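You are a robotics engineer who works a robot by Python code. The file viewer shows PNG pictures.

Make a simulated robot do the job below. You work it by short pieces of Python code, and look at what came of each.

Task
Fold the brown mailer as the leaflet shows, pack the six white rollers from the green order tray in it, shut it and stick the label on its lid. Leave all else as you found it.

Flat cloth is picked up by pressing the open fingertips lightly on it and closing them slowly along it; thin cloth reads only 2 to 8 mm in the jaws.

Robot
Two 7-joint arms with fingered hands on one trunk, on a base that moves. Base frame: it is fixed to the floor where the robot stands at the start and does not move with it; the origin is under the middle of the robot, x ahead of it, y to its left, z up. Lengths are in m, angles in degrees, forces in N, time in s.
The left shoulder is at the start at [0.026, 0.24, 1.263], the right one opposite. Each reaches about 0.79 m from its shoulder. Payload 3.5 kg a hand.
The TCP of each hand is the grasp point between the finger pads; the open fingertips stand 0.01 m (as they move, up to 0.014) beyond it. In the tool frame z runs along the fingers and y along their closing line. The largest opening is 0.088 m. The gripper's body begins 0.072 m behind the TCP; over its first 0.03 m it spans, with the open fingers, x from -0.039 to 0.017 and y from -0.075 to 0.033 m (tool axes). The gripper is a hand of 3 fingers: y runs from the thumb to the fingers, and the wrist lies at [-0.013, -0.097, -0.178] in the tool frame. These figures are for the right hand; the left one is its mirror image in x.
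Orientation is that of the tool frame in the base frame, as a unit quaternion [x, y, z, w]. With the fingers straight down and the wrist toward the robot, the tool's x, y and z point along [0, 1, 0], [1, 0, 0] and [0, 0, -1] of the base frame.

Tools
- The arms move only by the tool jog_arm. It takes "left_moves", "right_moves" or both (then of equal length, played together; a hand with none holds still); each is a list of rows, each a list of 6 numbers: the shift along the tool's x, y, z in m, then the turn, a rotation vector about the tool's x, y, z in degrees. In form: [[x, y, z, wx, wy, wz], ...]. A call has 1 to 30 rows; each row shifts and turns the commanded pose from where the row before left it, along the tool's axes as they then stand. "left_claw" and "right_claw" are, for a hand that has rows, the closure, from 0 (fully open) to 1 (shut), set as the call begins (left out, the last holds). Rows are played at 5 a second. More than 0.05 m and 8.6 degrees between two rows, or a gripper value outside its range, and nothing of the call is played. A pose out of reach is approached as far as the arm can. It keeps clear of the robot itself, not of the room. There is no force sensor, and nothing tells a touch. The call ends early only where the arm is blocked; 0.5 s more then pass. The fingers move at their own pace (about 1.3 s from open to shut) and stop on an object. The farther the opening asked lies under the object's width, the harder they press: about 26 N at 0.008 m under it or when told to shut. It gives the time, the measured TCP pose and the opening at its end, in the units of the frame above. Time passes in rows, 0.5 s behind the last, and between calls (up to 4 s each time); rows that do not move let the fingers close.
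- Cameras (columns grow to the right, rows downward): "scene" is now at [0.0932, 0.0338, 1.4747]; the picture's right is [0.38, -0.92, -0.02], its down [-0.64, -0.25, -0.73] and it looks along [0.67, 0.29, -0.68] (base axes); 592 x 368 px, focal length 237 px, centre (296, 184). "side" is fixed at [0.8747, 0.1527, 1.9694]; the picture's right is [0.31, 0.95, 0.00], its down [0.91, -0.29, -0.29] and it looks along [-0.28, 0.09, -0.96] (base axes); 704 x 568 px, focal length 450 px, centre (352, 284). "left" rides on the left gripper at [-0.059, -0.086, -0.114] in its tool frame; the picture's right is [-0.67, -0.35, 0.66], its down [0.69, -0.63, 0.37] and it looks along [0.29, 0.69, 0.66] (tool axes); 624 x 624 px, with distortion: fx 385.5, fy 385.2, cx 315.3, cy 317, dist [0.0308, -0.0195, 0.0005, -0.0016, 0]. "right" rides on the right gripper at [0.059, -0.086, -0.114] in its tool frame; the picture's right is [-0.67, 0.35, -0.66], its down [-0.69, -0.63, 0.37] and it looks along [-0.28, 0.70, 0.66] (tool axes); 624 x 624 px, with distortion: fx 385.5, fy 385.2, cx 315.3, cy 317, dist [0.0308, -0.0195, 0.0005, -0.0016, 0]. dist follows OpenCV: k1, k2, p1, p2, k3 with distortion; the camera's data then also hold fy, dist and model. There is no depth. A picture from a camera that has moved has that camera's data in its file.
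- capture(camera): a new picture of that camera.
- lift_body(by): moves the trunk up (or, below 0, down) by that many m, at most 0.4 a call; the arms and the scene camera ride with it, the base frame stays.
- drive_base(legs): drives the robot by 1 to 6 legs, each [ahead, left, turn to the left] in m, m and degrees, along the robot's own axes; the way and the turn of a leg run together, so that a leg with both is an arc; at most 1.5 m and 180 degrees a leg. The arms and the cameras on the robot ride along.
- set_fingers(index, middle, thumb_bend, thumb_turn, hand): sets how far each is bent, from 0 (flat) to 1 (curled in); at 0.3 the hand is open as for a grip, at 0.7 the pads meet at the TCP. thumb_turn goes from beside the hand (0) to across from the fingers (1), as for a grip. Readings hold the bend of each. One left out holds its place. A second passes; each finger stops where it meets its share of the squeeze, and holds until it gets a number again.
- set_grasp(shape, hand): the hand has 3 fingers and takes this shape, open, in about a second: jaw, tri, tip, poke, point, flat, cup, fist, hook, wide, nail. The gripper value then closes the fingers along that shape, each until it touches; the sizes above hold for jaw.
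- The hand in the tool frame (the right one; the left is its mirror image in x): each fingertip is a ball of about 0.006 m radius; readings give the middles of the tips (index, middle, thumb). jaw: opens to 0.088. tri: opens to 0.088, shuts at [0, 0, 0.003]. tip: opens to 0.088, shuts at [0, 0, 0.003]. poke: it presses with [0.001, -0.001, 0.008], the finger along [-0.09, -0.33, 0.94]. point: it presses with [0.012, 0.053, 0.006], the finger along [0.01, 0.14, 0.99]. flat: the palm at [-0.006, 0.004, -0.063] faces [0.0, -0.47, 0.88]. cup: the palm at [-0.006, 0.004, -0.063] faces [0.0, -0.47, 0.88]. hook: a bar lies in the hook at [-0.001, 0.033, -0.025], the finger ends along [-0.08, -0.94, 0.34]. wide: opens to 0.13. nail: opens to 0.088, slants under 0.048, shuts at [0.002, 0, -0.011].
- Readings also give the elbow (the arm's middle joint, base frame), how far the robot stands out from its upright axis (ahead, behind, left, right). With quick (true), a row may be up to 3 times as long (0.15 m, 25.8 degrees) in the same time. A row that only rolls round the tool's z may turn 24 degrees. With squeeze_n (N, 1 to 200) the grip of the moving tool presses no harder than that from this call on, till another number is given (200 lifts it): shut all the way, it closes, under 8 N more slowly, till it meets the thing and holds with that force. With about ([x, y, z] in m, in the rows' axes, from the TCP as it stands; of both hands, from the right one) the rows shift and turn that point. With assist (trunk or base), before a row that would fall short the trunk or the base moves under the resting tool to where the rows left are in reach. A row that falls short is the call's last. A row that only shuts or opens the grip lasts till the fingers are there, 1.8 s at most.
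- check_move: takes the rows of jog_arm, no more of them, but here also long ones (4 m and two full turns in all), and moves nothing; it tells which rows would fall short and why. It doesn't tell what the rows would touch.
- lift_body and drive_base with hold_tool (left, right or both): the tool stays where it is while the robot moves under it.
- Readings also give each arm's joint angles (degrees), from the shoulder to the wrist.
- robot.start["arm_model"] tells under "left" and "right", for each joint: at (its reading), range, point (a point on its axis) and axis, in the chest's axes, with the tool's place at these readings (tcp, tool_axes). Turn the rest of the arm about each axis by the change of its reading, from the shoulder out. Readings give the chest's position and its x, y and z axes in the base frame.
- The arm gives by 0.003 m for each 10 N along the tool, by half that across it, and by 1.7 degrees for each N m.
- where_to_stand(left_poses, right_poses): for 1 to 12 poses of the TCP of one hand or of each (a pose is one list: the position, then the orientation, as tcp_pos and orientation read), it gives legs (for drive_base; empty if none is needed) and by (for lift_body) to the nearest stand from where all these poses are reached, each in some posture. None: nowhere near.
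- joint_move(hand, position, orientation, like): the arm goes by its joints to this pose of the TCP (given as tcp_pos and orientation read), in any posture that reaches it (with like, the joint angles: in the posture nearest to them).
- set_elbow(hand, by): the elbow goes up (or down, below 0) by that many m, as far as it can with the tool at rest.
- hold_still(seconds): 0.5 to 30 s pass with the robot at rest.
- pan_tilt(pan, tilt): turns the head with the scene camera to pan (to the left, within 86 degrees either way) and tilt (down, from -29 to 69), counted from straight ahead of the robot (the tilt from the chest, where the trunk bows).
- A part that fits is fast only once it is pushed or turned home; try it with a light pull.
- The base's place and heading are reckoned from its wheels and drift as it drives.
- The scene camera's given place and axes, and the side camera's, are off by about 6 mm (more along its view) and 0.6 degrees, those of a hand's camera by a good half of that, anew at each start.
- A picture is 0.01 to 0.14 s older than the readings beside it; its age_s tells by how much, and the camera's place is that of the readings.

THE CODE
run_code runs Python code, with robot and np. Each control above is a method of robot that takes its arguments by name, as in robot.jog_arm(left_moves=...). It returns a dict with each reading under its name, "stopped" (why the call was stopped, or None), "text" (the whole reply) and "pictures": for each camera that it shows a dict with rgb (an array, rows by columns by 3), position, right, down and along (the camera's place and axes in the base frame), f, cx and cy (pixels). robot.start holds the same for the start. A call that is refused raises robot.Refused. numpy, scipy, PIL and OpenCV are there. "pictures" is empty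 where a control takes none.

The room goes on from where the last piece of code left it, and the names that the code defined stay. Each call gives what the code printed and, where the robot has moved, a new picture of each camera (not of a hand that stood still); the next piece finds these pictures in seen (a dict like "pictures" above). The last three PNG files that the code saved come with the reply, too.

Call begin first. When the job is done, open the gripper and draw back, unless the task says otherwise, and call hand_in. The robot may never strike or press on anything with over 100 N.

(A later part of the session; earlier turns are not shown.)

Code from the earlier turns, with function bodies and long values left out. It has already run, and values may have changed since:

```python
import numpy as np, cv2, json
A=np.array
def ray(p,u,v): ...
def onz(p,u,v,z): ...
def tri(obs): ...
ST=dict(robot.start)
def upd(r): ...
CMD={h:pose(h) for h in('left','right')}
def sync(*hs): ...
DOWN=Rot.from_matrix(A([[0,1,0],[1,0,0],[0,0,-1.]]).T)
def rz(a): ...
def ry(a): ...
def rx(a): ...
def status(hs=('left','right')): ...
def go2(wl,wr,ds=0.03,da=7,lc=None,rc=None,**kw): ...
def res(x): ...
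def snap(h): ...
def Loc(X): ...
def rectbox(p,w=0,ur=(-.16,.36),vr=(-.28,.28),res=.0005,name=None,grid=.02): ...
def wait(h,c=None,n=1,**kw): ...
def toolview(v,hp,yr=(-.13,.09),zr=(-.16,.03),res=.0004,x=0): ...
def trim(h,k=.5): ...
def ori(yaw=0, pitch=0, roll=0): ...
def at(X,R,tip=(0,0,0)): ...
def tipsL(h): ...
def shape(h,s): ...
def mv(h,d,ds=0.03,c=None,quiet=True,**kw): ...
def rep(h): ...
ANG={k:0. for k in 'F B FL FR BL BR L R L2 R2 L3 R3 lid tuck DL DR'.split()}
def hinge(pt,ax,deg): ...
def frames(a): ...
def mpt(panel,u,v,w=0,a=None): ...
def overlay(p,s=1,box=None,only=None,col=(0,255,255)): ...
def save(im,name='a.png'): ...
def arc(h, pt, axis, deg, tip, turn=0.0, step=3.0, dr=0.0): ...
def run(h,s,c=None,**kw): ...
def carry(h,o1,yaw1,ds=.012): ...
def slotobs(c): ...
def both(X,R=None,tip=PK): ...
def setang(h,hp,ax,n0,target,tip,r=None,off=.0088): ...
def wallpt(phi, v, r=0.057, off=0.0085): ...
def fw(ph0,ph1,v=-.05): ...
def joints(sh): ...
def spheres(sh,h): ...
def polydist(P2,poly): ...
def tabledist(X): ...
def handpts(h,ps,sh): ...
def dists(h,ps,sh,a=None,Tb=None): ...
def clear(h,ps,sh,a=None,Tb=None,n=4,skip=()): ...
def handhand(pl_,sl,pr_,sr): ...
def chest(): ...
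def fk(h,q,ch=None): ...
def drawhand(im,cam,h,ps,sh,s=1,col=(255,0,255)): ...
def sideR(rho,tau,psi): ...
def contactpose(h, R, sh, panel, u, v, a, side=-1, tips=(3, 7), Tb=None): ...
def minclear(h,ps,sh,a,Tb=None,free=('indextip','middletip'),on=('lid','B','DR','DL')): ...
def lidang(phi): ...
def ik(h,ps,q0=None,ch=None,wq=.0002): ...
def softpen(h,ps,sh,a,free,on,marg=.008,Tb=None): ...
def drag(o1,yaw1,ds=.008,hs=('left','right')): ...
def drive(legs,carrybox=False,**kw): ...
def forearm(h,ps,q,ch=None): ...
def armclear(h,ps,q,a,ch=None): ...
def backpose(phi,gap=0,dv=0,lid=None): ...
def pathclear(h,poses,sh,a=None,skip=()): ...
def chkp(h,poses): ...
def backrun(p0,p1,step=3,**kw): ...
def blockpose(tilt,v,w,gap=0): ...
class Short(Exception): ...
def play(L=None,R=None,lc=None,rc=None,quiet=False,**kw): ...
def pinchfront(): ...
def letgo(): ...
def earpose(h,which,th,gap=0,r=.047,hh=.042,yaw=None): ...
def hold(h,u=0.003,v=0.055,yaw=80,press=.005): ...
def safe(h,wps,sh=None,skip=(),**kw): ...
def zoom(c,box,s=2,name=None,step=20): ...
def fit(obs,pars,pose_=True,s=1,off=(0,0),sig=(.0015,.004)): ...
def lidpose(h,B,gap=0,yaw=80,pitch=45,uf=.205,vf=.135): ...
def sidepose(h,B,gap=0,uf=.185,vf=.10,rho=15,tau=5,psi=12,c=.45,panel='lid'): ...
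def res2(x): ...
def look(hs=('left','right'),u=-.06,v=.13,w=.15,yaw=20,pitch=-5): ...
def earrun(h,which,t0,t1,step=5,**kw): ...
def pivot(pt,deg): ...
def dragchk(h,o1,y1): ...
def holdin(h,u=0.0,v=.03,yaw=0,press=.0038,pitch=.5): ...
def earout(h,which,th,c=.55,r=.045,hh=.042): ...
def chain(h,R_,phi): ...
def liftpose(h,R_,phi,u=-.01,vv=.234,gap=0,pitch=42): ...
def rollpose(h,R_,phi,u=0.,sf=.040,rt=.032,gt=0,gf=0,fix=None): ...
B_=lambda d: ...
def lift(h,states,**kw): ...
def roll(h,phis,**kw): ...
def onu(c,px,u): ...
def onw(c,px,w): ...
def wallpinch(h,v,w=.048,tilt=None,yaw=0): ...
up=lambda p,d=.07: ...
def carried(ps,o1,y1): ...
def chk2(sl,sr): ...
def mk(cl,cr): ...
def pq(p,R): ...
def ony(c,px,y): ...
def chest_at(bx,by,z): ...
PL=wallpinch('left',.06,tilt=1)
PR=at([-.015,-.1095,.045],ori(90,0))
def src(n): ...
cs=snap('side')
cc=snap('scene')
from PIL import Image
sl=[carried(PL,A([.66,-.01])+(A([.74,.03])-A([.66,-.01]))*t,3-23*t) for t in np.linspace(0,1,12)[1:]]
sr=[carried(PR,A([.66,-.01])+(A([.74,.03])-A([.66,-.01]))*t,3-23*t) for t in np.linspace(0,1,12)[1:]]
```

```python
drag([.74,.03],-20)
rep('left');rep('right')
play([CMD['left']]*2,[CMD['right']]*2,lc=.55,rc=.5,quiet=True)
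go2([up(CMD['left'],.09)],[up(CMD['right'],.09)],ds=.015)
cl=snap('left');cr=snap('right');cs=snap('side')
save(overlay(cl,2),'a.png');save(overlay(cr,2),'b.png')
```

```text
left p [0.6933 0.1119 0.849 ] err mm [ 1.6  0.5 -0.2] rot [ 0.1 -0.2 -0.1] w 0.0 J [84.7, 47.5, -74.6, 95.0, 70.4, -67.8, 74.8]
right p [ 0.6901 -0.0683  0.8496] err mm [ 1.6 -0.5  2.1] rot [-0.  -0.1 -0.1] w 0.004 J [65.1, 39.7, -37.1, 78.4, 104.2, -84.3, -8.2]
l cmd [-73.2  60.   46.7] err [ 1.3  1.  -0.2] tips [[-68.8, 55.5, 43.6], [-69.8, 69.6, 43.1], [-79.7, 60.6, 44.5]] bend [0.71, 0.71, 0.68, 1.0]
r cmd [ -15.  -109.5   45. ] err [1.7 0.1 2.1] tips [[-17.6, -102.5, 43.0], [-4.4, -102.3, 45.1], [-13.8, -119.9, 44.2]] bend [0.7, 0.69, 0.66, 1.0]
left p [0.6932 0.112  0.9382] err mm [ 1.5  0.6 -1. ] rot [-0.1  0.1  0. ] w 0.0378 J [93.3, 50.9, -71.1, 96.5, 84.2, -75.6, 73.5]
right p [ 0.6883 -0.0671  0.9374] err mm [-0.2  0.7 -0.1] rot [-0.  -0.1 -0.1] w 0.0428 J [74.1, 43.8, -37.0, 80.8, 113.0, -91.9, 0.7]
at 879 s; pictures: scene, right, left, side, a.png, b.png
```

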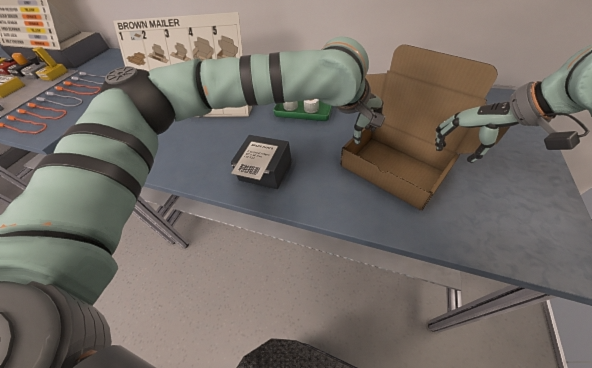

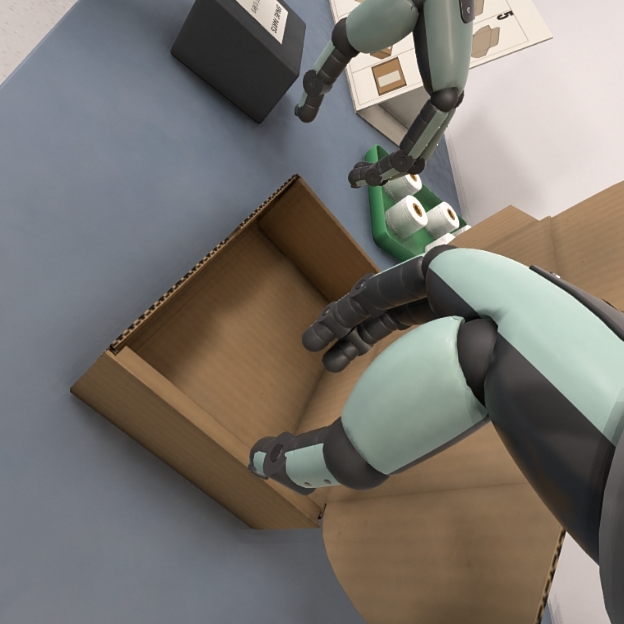

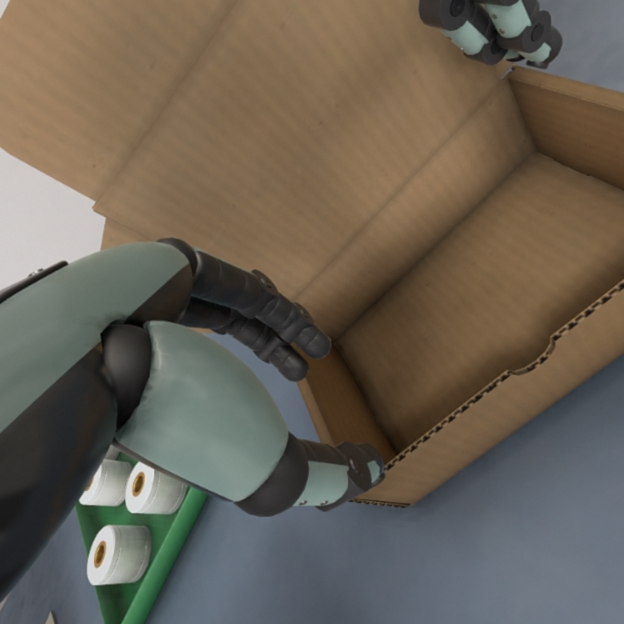

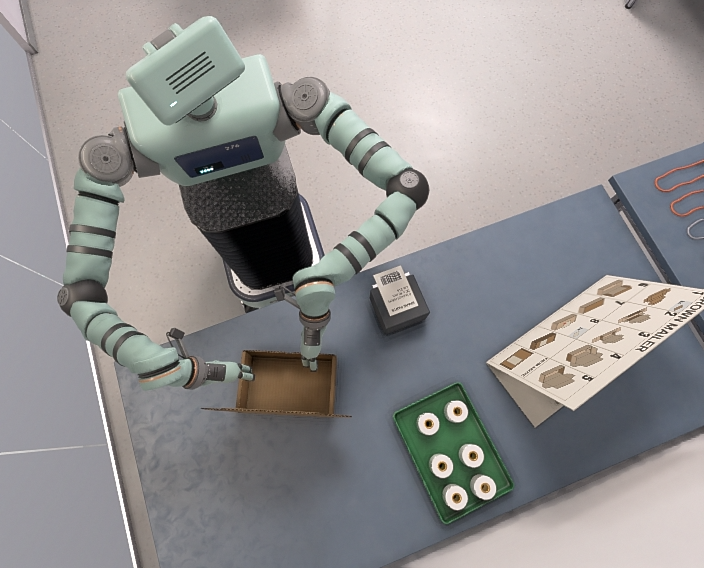

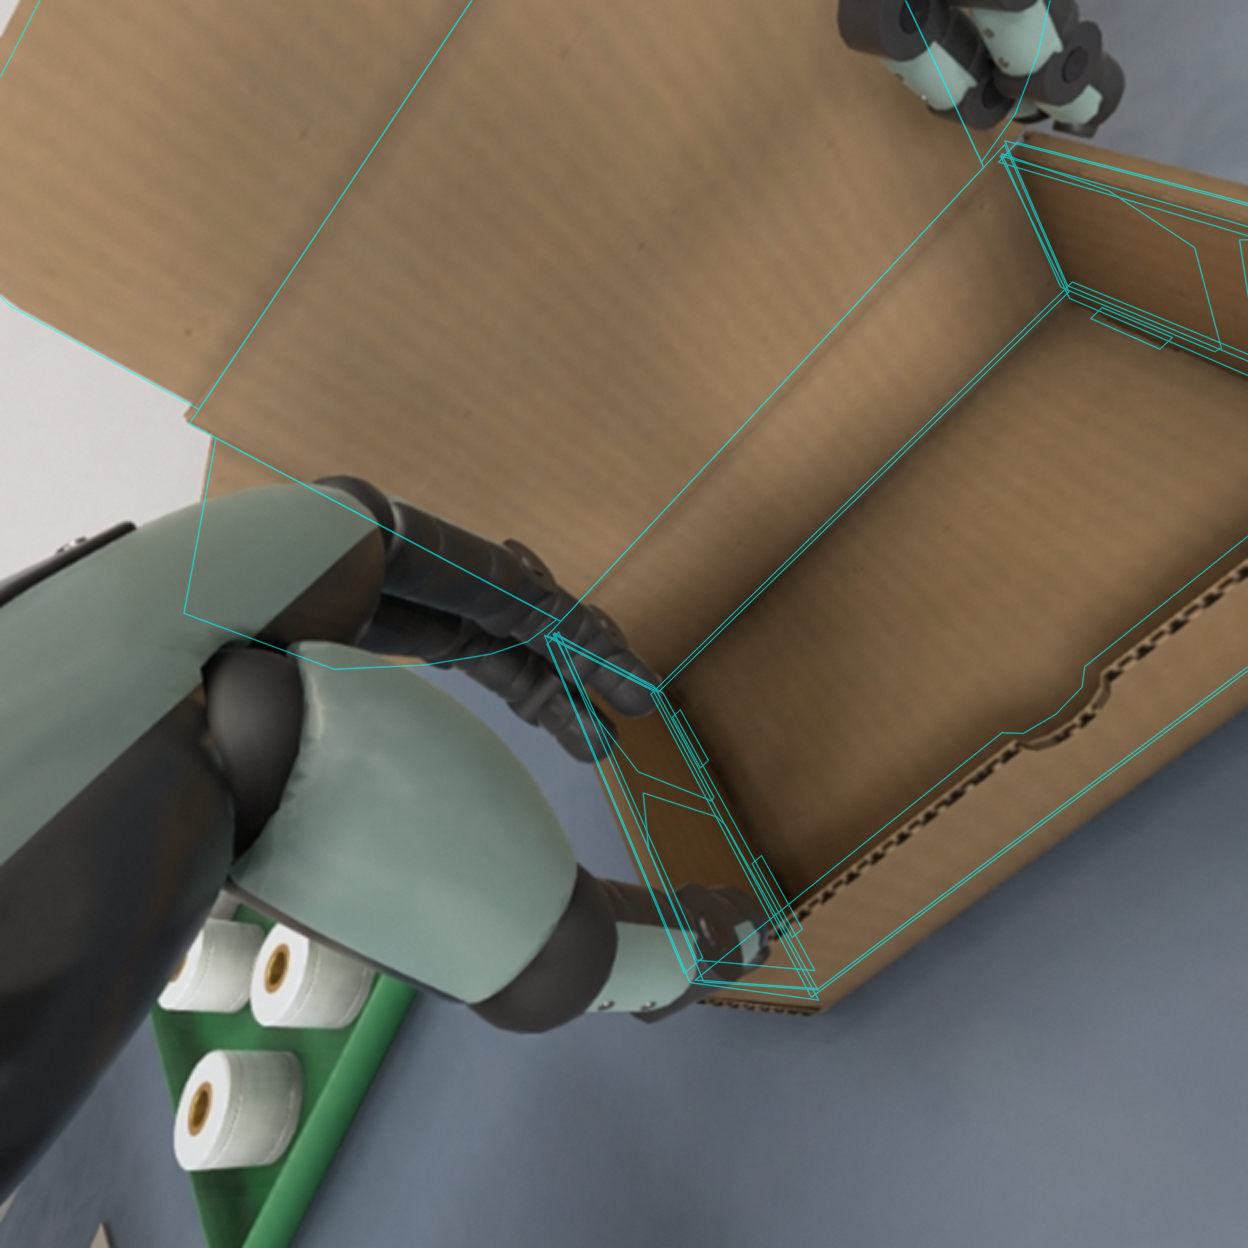

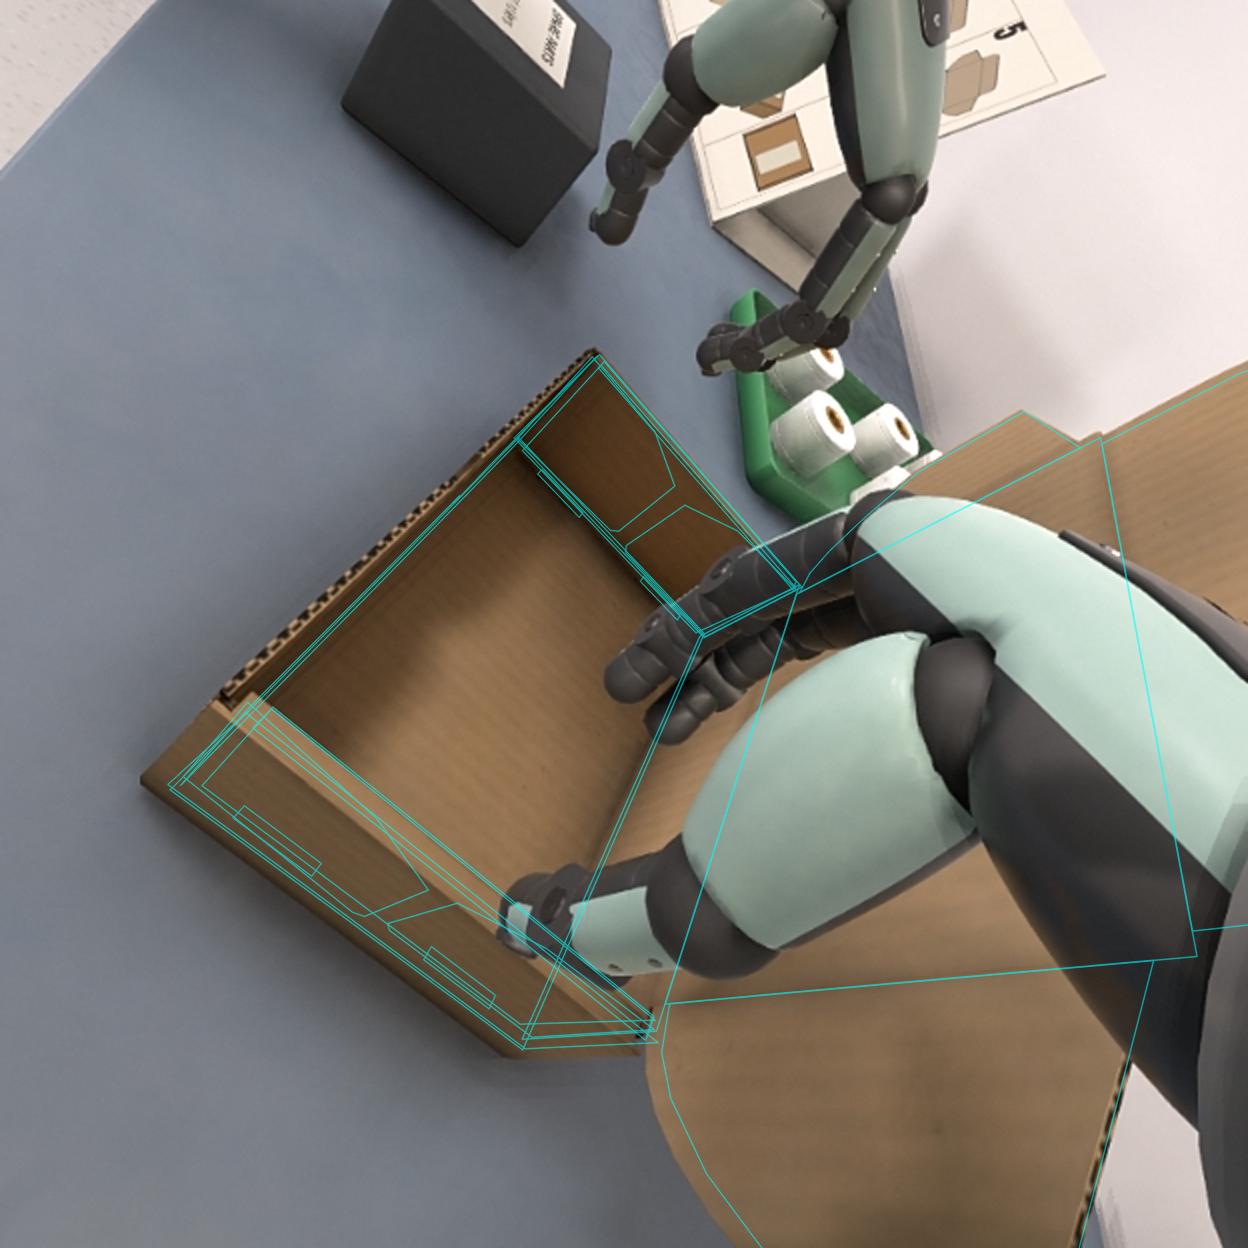

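```python
obs=[(cl,('lid',.277,.102),(186,416)),(cl,('F',-.138,.011),(1018,744)),(cl,('F',-.138,-.011),(1107,679)),(cl,('L',-.0725,.113,-.002),(822,1012)),
(cr,('R',-.0725,-.113,-.002),(141,780)),(cr,('R',.0725,-.113,-.002),(508,1056)),(cr,('F',-.138,.11),(595,350)),(cr,('F',-.138,-.11),(221,697)),(cr,('DL',.25,.16),(1021,410)),(cr,('lid',.277,.102),(1101,432))]
fit(obs,['F','lid'],s=2)
print(ST['robot x, y, heading'],ST['chest position'],[ (k,ST[k]) for k in ST if 'elbow' in k or 'stand' in k or 'out' in k])
RT=[(0.933,0.326),(0.927,0.402),(1.030,0.322),(1.031,0.399),(1.103,0.329),(1.104,0.399)]
def oriW(yaw=0,pitch=0,roll=0): return rz(yaw)*ry(-pitch)*rx(roll)*DOWN
for bx,by,z in((.275,.11,1.035),(.275,.11,1.0),(.275,.14,1.035),(.27,.11,1.06)):
    ch=chest_at(bx,by,z); print('--',bx,by,z)
    q0=A([84.7,47.5,-74.6,95.0,70.4,-67.8,74.8])
    for i,(x,y) in enumerate(RT):
        out=[]
        for yaw,pitch in((-40,0),(0,0),(0,10)):
            q,e,el=ik('left',(A([x,y,.826]),oriW(yaw,pitch)),q0,ch); out.append('%4.0f el%.2f'%(e*1000,el[2]))
        print(i,out)
    for u,v,yaw in((.016,-.058,0),(.016,.058,0),(-.022,-.058,-45),(-.022,.058,-45)):
        q,e,el=ik('left',at([u,v,.025],ori(yaw,0)),q0,ch); print(u,v,yaw,round(e*1000),el.round(2),q.round(0))
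```

```text
box [0.7341 0.0292 0.8025] -20.75 {'F': '87.4±0.5', 'lid': '0.2±0.5'} res [ 0.6  0.6  0.8  0.1 -0.2 -0.8 -1.2  0.2 -0.5  0.7 -0.8  0.2 -1.6  0.2  1.4 -1.   1.3 -0.6 -0.6  0.7]
  cam [ 1.  -0.2  1. ] [-0.07  0.1  -0.02]
  cam [-0.4 -0.5  0.5] [-0.03 -0.14  0.06]
[0.0874, 0.0377, 0.1] [0.1231, 0.0423, 1.0971] [('left_elbow', [0.4524, 0.4073, 1.1162]), ('right_elbow', [0.4428, -0.3229, 1.0301]), ('stands out', [0.662, 0.263, 0.427, 0.444]), ("left joints allow a turn about the tool's z of", [110.0, -110.0]), ("right joints allow a turn about the tool's z of", [160.0, -60.0]), ('right hand out of reach, approached as far as the arm can', 'row 1'), ('left hand out of reach, approached as far as the arm can', 'row 1')]
-- 0.275 0.11 1.035
0 ['   0 el1.00', '   0 el1.03', '   0 el1.01']
1 ['   0 el1.00', '   0 el1.02', '   0 el1.03']
2 ['   0 el0.99', '   0 el1.01', '   0 el1.01']
3 ['   0 el0.99', '   0 el1.01', '   0 el1.01']
4 ['  39 el1.02', '  11 el1.02', '   0 el1.01']
5 ['  48 el1.02', '  15 el1.02', '   0 el1.00']
0.016 -0.058 0 0 [0.7  0.29 1.04] [ 108.   19.  -80.  104.   82. -100.  123.]
0.016 0.058 0 0 [0.7  0.41 1.03] [ 99.  39. -77. 117.  78. -96. 112.]
-0.022 -0.058 -45 0 [0.7  0.36 1.01] [ 99.  29. -74. 112.  79. -72.  65.]
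-0.022 0.058 -45 0 [0.68 0.47 1.01] [ 91.  49. -70. 120.  85. -67.  48.]
-- 0.275 0.11 1.0
0 ['   0 el0.98', '   0 el1.00', '   0 el1.00']
1 ['   0 el0.97', '   0 el1.00', '   0 el1.00']
2 ['   0 el0.97', '   0 el0.99', '   0 el0.99']
3 ['   0 el0.96', '   0 el0.99', '   0 el0.99']
4 ['  23 el1.00', '   0 el1.00', '   0 el0.98']
5 ['  32 el1.00', '   0 el1.00', '   0 el0.98']
0.016 -0.058 0 0 [0.72 0.29 1.04] [ 118.   21.  -81.  108.   89. -101.  127.]
0.016 0.058 0 0 [0.72 0.41 1.02] [ 107.   41.  -75.  121.   86. -100.  116.]
-0.022 -0.058 -45 0 [0.72 0.36 0.99] [106.  30. -71. 116.  85. -77.  69.]
-0.022 0.058 -45 0 [0.7  0.47 0.98] [ 95.  50. -63. 124.  91. -75.  52.]
-- 0.275 0.14 1.035
0 ['   0 el1.00', '   0 el1.03', '   0 el1.01']
1 ['   0 el1.00', '   0 el1.03', '   0 el1.02']
2 ['   0 el0.99', '   0 el1.01', '   0 el1.01']
3 ['   0 el0.99', '   0 el1.01', '   0 el1.01']
4 ['  38 el1.02', '  12 el1.02', '   0 el1.01']
5 ['  44 el1.02', '  13 el1.02', '   0 el1.00']
0.016 -0.058 0 0 [0.7  0.3  1.04] [110.  13. -81.  97.  82. -99. 121.]
0.016 0.058 0 0 [0.7  0.41 1.03] [102.  34. -78. 112.  79. -96. 113.]
-0.022 -0.058 -45 0 [0.71 0.36 1.01] [101.  24. -75. 107.  79. -72.  65.]
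-0.022 0.058 -45 0 [0.69 0.47 1.  ] [ 93.  43. -70. 117.  84. -68.  50.]
-- 0.27 0.11 1.06
0 ['   0 el1.01', '   0 el1.04', '   0 el1.03']
1 ['   0 el1.01', '   0 el1.05', '   0 el1.04']
2 ['   0 el1.02', '   0 el1.03', '   0 el1.02']
3 ['   5 el1.03', '   0 el1.02', '   0 el1.02']
4 ['  57 el1.03', '  29 el1.03', '   6 el1.02']
5 ['  66 el1.03', '  33 el1.03', '  10 el1.02']
0.016 -0.058 0 0 [0.68 0.3  1.05] [102.  17. -82. 100.  77. -96. 118.]
0.016 0.058 0 0 [0.68 0.41 1.03] [ 94.  37. -78. 112.  73. -91. 107.]
-0.022 -0.058 -45 0 [0.68 0.36 1.02] [ 94.  28. -76. 108.  76. -68.  60.]
-0.022 0.058 -45 0 [0.66 0.47 1.02] [ 88.  47. -73. 115.  82. -62.  43.]
at 879 s; pictures: none, as the robot has not moved
```

```python
trim('left');trim('right')
tl=(A([.56,.20,1.03]),oriW(-30,5)); tr=(A([.47,-.31,1.03]),oriW(35,5))
safe('right',[(CMD['right'][0]+A([-.04,-.05,.05]),CMD['right'][1]),tr],.5,quiet=True)
safe('left',[(CMD['left'][0]+A([-.03,.02,.05]),CMD['left'][1]),tl],.5)
status(); print(ST['left_elbow'],ST['right_elbow'])
cs=snap('side');cc=snap('scene')
for px in((488,362),(607,275),(535,426)): print(onz(cs,*px,.8).round(3))
save(zoom(cc,(90,20,360,200),4),'a.png'); save(zoom(cs,(440,240,704,460),4),'b.png')
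```

```text
clear palm-tuck:65 at 0/12
clear indextip-F:80 at 0/8
left p [0.5593 0.2012 1.0321] err mm [-0.7  1.2  2.1] rot [ 0.1 -0.1  0.2] w 0.0378 J [93.5, 84.4, -60.8, 130.4, 99.8, -72.2, 65.9]
left p [0.5593 0.2012 1.0321] err mm [-0.7  1.2  2.1] rot [ 0.1 -0.1  0.2] w 0.0378 J [93.5, 84.4, -60.8, 130.4, 99.8, -72.2, 65.9]
right p [ 0.4702 -0.3111  1.0325] err mm [ 0.2 -1.1  2.5] rot [-0.1 -0.2 -0.1] w 0.0428 J [-4.3, 80.4, 45.6, 127.3, 129.2, -91.6, 26.3]
[0.3383, 0.5251, 1.1765] [0.1622, -0.4982, 1.059]
[0.84  0.532 0.8  ]
[0.721 0.935 0.8  ]
[1.021 0.582 0.8  ]
at 885 s; pictures: scene, right, left, side, a.png, b.png
```

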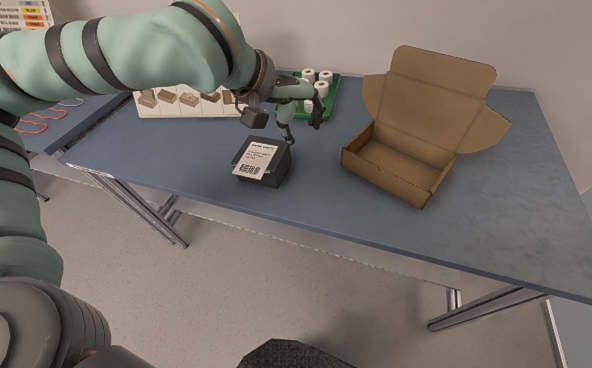

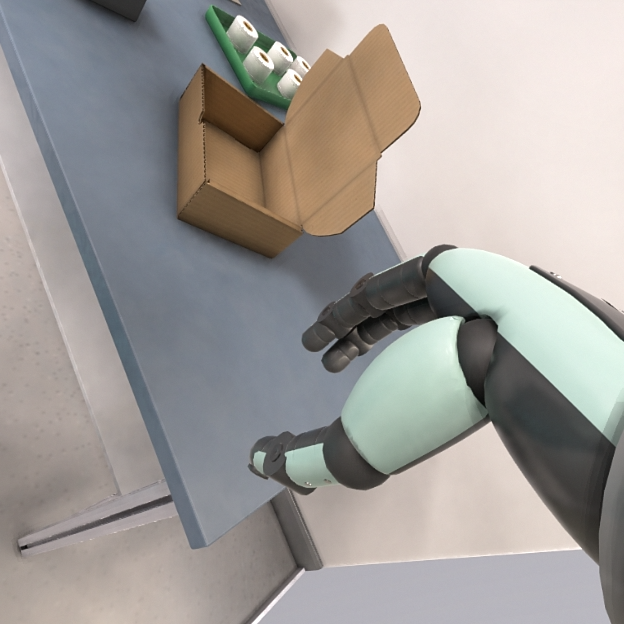

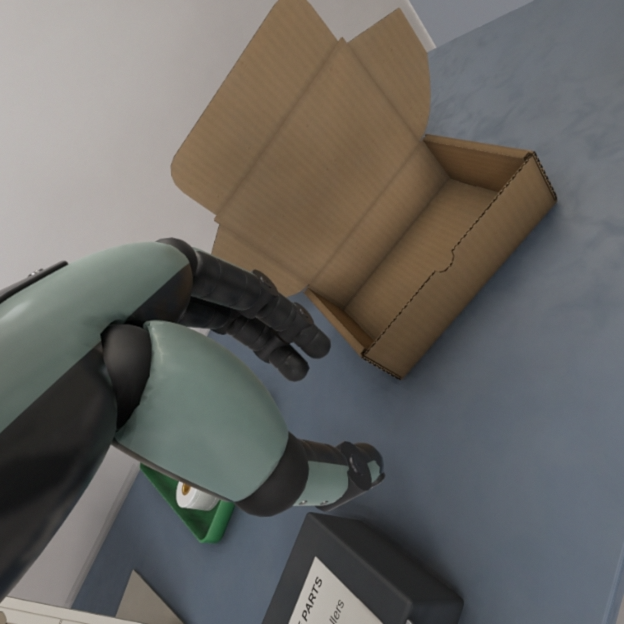

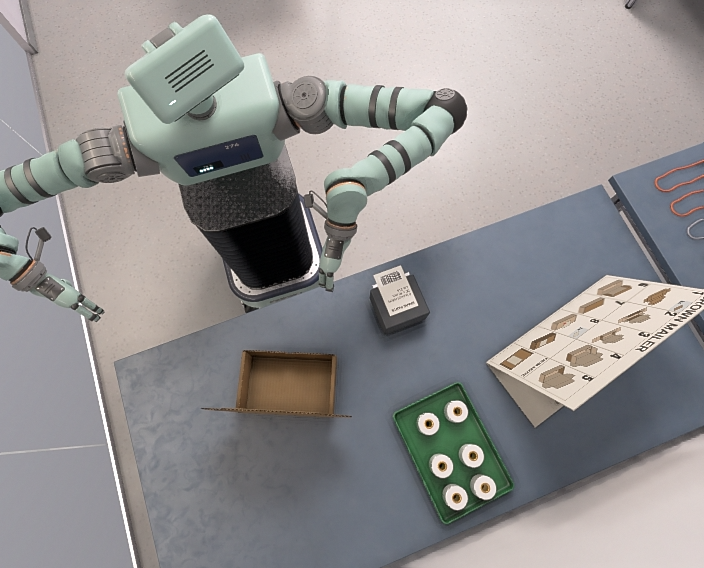

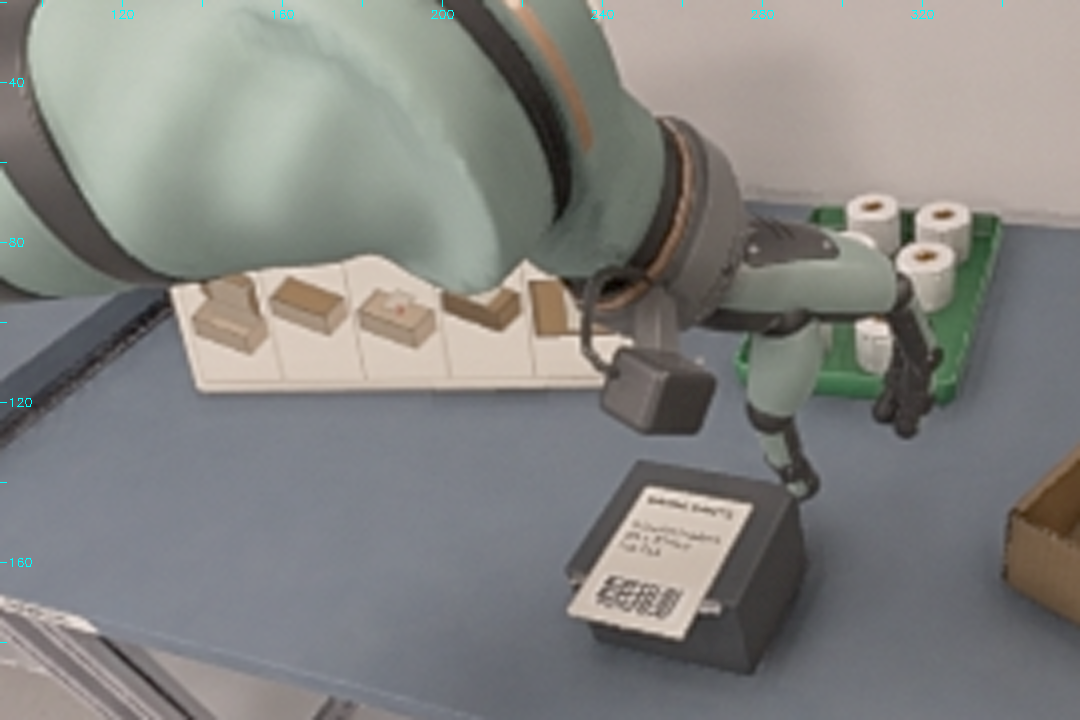

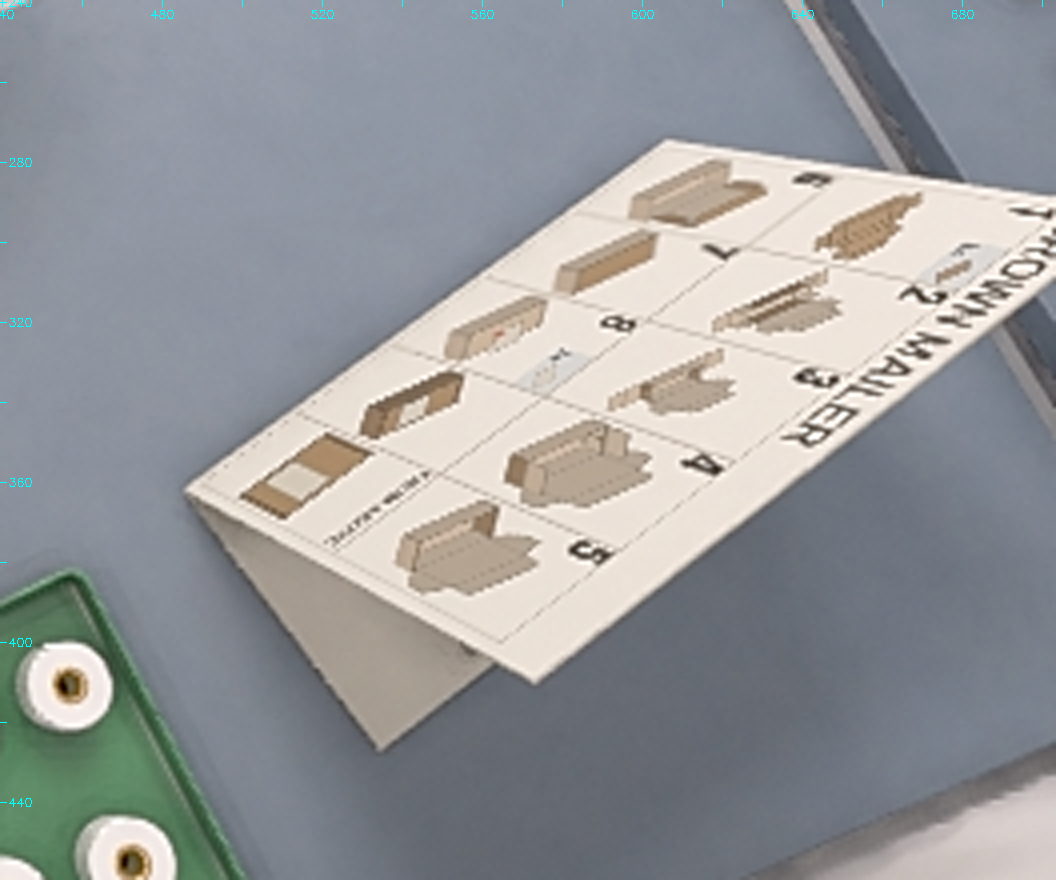

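```python
drive([[0.175,0.072,0]])
print(ST['chest position'],ST['stands out'],ST['left_elbow'],ST['right_elbow']); status()
```

```text
base [0.2662 0.1181 0.2   ] None
[0.3008, 0.1149, 1.0984] [0.524, 0.231, 0.546, 0.609] [0.5142, 0.5994, 1.1765] [0.3413, -0.4276, 1.0599]
left p [0.7377 0.275  1.031 ] err mm [0. 0. 0.] rot [0. 0. 0.] w 0.0378 J [93.5, 84.5, -60.8, 130.5, 99.9, -72.2, 66.0]
right p [ 0.6496 -0.2373  1.0325] err mm [0. 0. 0.] rot [0. 0. 0.] w 0.0428 J [-4.3, 80.4, 45.7, 127.3, 129.2, -91.7, 26.3]
at 887 s; pictures: scene, right, left, side
```

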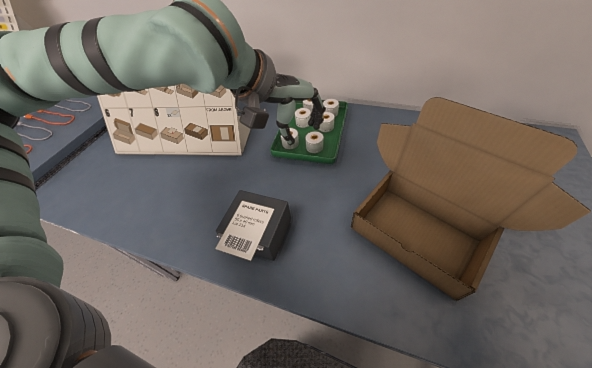

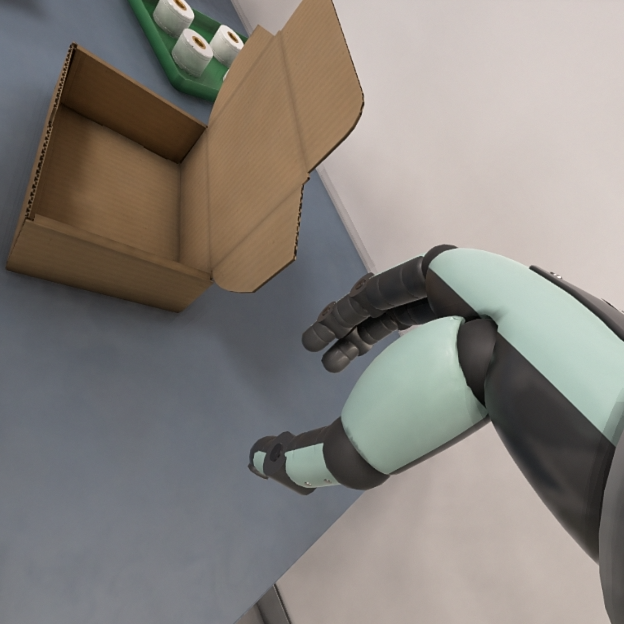

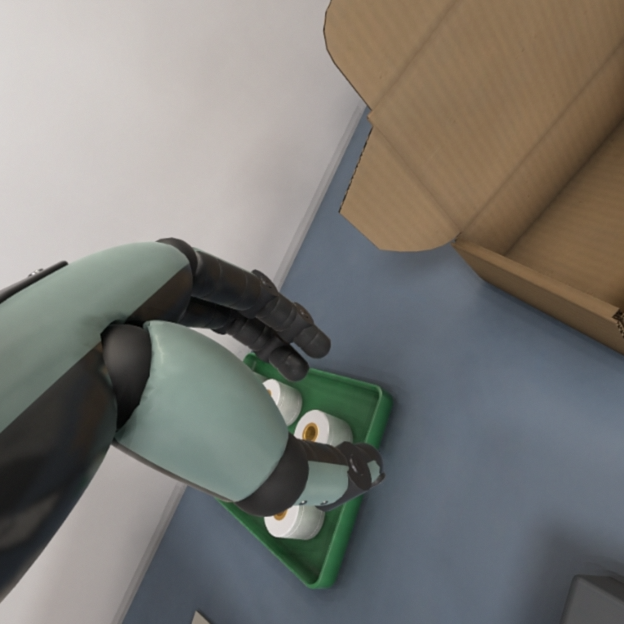

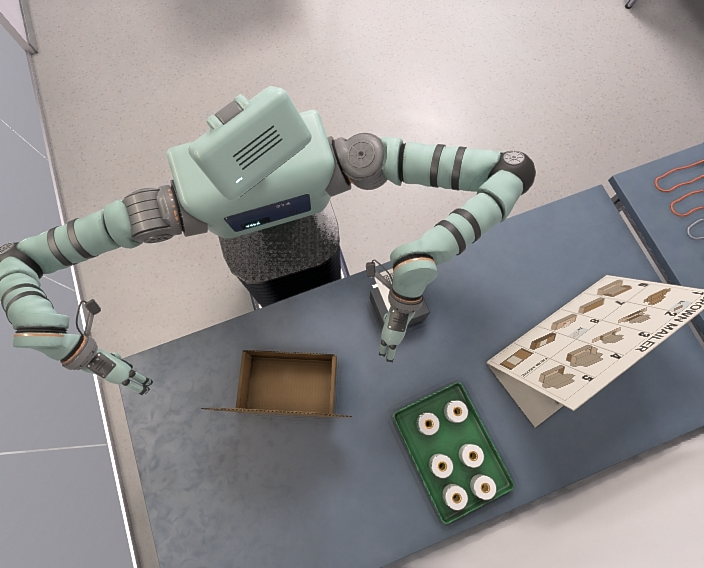

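```python
safe('left',[(A([.86,.36,1.04]),oriW(-15,5))],.5,quiet=True)
safe('right',[(A([.70,-.26,1.05]),oriW(35,5))],.5,quiet=True)
r=upd(robot.lift_body(by=-.06)); print(r['stopped']); sync(); status()
print(ST['chest position'],ST['chest axes'],ST['stands out'],ST['left_elbow'],ST['right_elbow'])
```

```text
clear index-DL:142 at 0/5
clear indextip-DR:107 at 0/2
None
left p [0.8593 0.3596 0.9811] err mm [0. 0. 0.] rot [0. 0. 0.] w 0.0378 J [89.2, 82.9, -48.6, 109.6, 102.2, -82.0, 60.7]
right p [ 0.7    -0.2607  0.9901] err mm [0. 0. 0.] rot [0. 0. 0.] w 0.0428 J [-4.2, 87.4, 51.6, 117.4, 134.4, -90.2, 20.3]
[0.3298, 0.1146, 1.0292] [[0.9542, 0.0005, -0.2991], [-0.0004, 1.0, 0.0004], [0.2991, -0.0002, 0.9542]] [0.647, 0.239, 0.55, 0.605] [0.555, 0.5968, 1.0783] [0.3747, -0.4295, 1.0231]
at 891 s; pictures: scene, right, left, side
```

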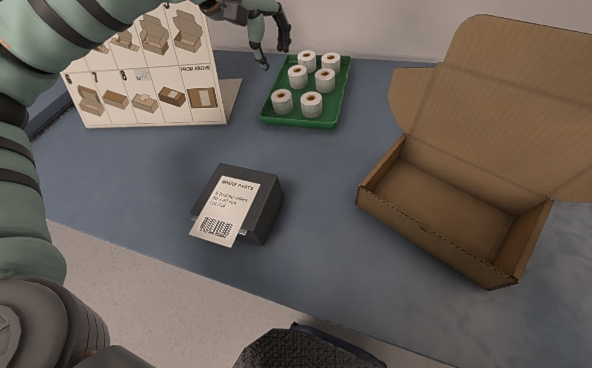

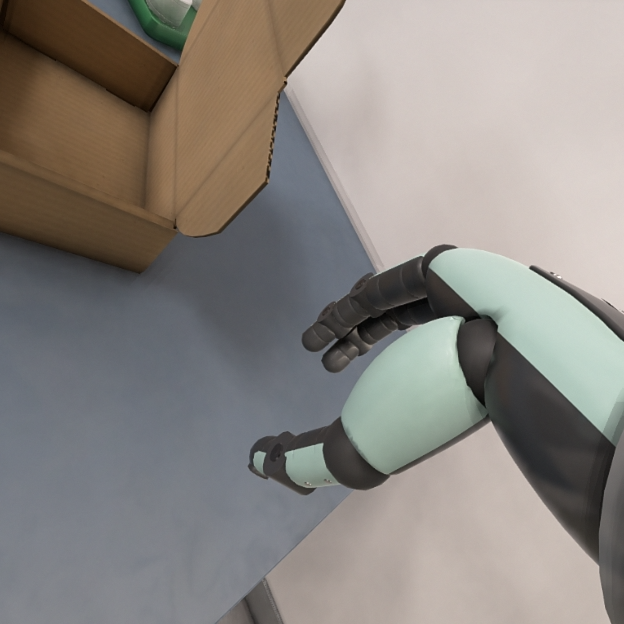

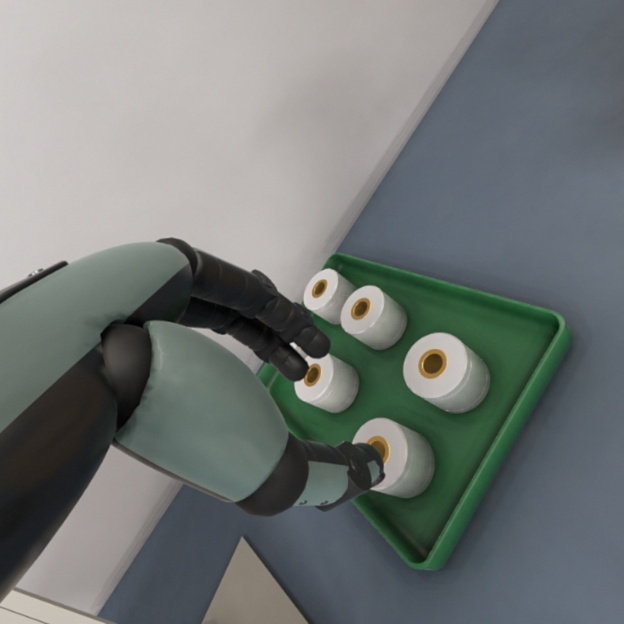

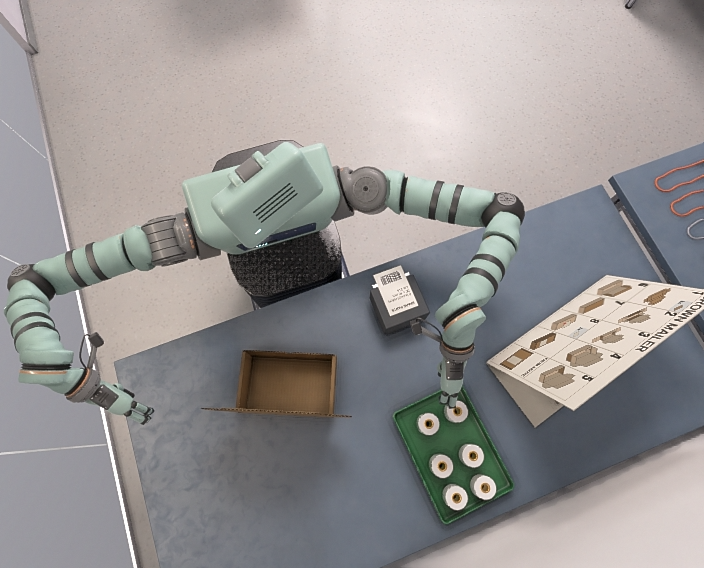

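```python
c1=snap('left')
safe('left',[(A([.95,.44,.93]),oriW(-5,0))],.5,quiet=True)
c2=snap('left')
upd(robot.pan_tilt(pan=8,tilt=32))
def bores(c,minA=25):
    hsv=cv2.cvtColor(c['rgb'],cv2.COLOR_RGB2HSV); m=((hsv[...,0]>12)&(hsv[...,0]<30)&(hsv[...,1]>130)&(hsv[...,2]>90)).astype(np.uint8)
    m=cv2.morphologyEx(m,cv2.MORPH_CLOSE,np.ones((3,3),np.uint8)); out=[]
    for k in cv2.findContours(m,cv2.RETR_EXTERNAL,cv2.CHAIN_APPROX_NONE)[0]:
        h_=cv2.convexHull(k); a=cv2.contourArea(h_)
        if a>minA and a<6000:
            M=cv2.moments(h_); out.append((round(M['m10']/M['m00'],1),round(M['m01']/M['m00'],1),round(a)))
    return out
cs=snap('side')
for c in(c1,c2):
    print([(b,onz(c,b[0],b[1],.843).round(4)[:2].tolist()) for b in bores(c)])
print(ST['left_elbow'])
```

```text
clear indextip-table:120 at 4/5
[((379.8, 446.5, 248), [0.9236, 0.3964]), ((312.4, 374.8, 186), [1.0287, 0.3991]), ((432.5, 363.4, 544), [0.9293, 0.3253]), ((360.3, 308.4, 225), [1.0278, 0.322]), ((319.1, 288.0, 108), [1.1016, 0.329])]
[((533.5, 427.1, 2164), [0.9247, 0.4004]), ((401.2, 296.8, 667), [1.0299, 0.3983]), ((347.4, 247.4, 342), [1.1026, 0.3989]), ((492.5, 199.7, 852), [1.0286, 0.3215]), ((411.3, 172.0, 410), [1.102, 0.3284])]
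[0.5952, 0.5716, 1.0474]
at 895 s; pictures: scene, left, side
```

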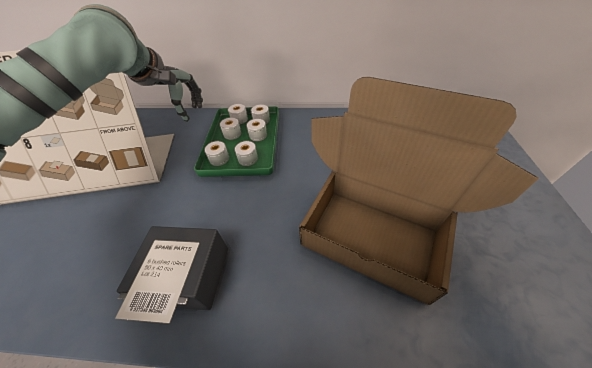

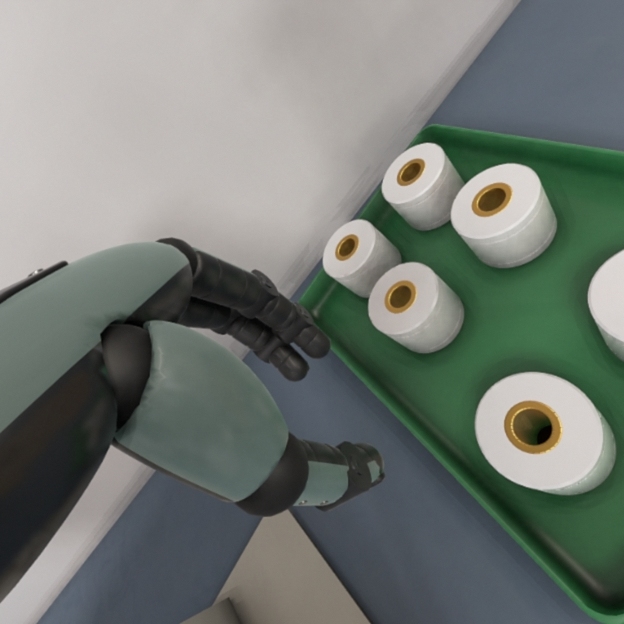

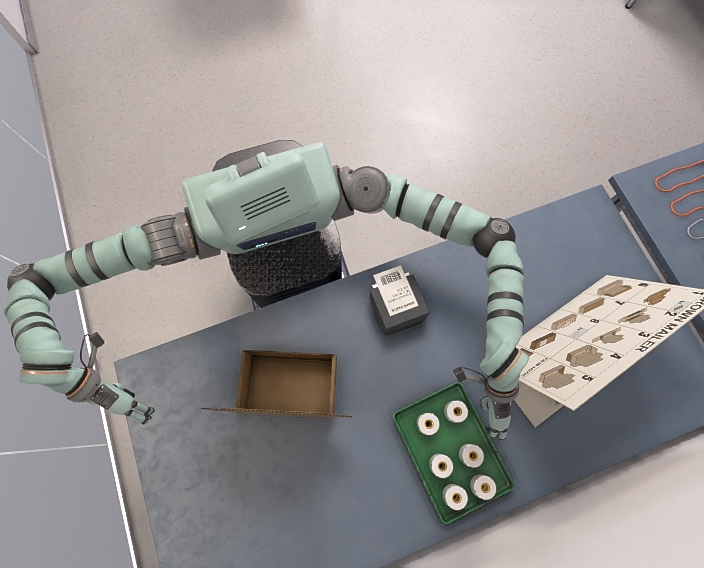

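```python
for a,b in(((312.4,374.8),(401.2,296.8)),((360.3,308.4),(492.5,199.7)),((319.1,288.0),(411.3,172.0))): print(tri([(c1,*a),(c2,*b)]))
RT=A([(0.9295,0.325),(0.9247,0.4004),(1.0284,0.3217),(1.0295,0.3985),(1.102,0.3286),(1.1026,0.3989)])
o_,d_=ray(cs,573,410); nb=A([-.283,.959,0]); b0=A([.84,.532,.8]); LTOP=o_+d_*((b0-o_)@nb)/(d_@nb); print('leaf top',LTOP)
LEAF=A([b0+(LTOP-b0)*a+nb*b for a in np.linspace(0,1,16) for b in np.linspace(0,.42,22)])
def cyl(X,c,z0,z1,r=.025):
    a=np.linalg.norm(X[:,:2]-c,axis=1)-r; b=np.maximum(X[:,2]-z1,z0-X[:,2]); return np.hypot(np.maximum(a,0),np.maximum(b,0))+np.minimum(np.maximum(a,b),0)
def minc(ps,c,INB,h='left'):
    D,N=dists(h,ps,c); X,r,_=handpts(h,ps,c); Xl=Loc(X)
    for i,p in enumerate(INB): D['roller%d'%i]=cyl(Xl,A(p),0,.04)-r
    D.pop('base');D.pop('table')
    k=min(D,key=lambda k:D[k].min()); j=D[k].argmin(); return round(D[k][j]*1000,1),N[j],k
def armobs(h,ps,q):
    pts=fk(h,q)[2]; X=np.r_[np.linspace(pts[1],pts[3],10),np.linspace(pts[3],pts[5],10)]
    leaf=np.linalg.norm(X[:,None]-LEAF[None],axis=2).min()-.055
    D=np.maximum(A([.50,.29,.8])-X,X-A([.69,.45,.905])); disp=np.linalg.norm(np.maximum(D,0),axis=1).min()-.055
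    return 'leaf %.0f disp %.0f %s'%(leaf*1000,disp*1000,armclear(h,ps,q,ANG))
for pitch in(0,8):
  print('pitch',pitch)
  for u in(.016,.02,.024): print(' back',u,[minc(at([u,v,.029],ori(0,pitch)),.36,[]) for v in(-.058,.058)])
  INB=[(.041,-.058),(.041,0),(.041,.058)]
  for v in(-.058,0,.058):
    res_=[(minc(at([-.022,v,.029],ori(yaw,pitch)),.36,INB),yaw) for yaw in range(-90,1,10)]
    print(' front',v,[(y,m[0]) for m,y in res_]); INB=INB+[(-.022,v)]
```

```text
(array([1.029 , 0.3987, 0.8433]), [0.0006, 0.0006])
(array([1.028 , 0.3218, 0.8432]), [0.0004, 0.0004])
(array([1.1001, 0.3289, 0.8442]), [0.0002, 0.0002])
leaf top [0.9858 0.575  1.0472]
pitch 0
 back 0.016 [(np.float64(0.9), 'middle', 'B'), (np.float64(0.9), 'middle', 'B')]
 back 0.02 [(np.float64(-3.1), 'middle', 'B'), (np.float64(-3.1), 'middle', 'B')]
 back 0.024 [(np.float64(-7.0), 'middle', 'B'), (np.float64(-7.0), 'middle', 'B')]
 front -0.058 [(-90, np.float64(-6.3)), (-80, np.float64(-3.7)), (-70, np.float64(0.3)), (-60, np.float64(2.4)), (-50, np.float64(5.5)), (-40, np.float64(0.0)), (-30, np.float64(-6.0)), (-20, np.float64(-9.1)), (-10, np.float64(-9.1)), (0, np.float64(-7.5))]
 front 0 [(-90, np.float64(-10.4)), (-80, np.float64(-10.4)), (-70, np.float64(-9.5)), (-60, np.float64(-4.5)), (-50, np.float64(1.3)), (-40, np.float64(0.0)), (-30, np.float64(-6.0)), (-20, np.float64(-9.1)), (-10, np.float64(-9.1)), (0, np.float64(-7.5))]
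 front 0.058 [(-90, np.float64(-10.4)), (-80, np.float64(-10.4)), (-70, np.float64(-9.5)), (-60, np.float64(-4.5)), (-50, np.float64(1.3)), (-40, np.float64(0.0)), (-30, np.float64(-6.0)), (-20, np.float64(-9.1)), (-10, np.float64(-9.1)), (0, np.float64(-7.5))]
pitch 8
 back 0.016 [(np.float64(5.8), 'middle', 'lid'), (np.float64(5.8), 'middle', 'lid')]
 back 0.02 [(np.float64(1.8), 'middle', 'lid'), (np.float64(1.8), 'middle', 'lid')]
 back 0.024 [(np.float64(-2.2), 'middle', 'lid'), (np.float64(-2.2), 'middle', 'lid')]
 front -0.058 [(-90, np.float64(-1.3)), (-80, np.float64(1.2)), (-70, np.float64(3.7)), (-60, np.float64(5.7)), (-50, np.float64(7.4)), (-40, np.float64(1.0)), (-30, np.float64(-3.2)), (-20, np.float64(-3.4)), (-10, np.float64(-3.4)), (0, np.float64(-4.6))]
 front 0 [(-90, np.float64(-6.7)), (-80, np.float64(-7.1)), (-70, np.float64(-5.1)), (-60, np.float64(-3.7)), (-50, np.float64(1.9)), (-40, np.float64(1.0)), (-30, np.float64(-3.2)), (-20, np.float64(-3.4)), (-10, np.float64(-3.4)), (0, np.float64(-4.6))]
 front 0.058 [(-90, np.float64(-6.7)), (-80, np.float64(-7.1)), (-70, np.float64(-5.1)), (-60, np.float64(-3.7)), (-50, np.float64(1.9)), (-40, np.float64(1.0)), (-30, np.float64(-3.2)), (-20, np.float64(-3.4)), (-10, np.float64(-3.4)), (0, np.float64(-4.6))]
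at 895 s; pictures: none, as the robot has not moved
```

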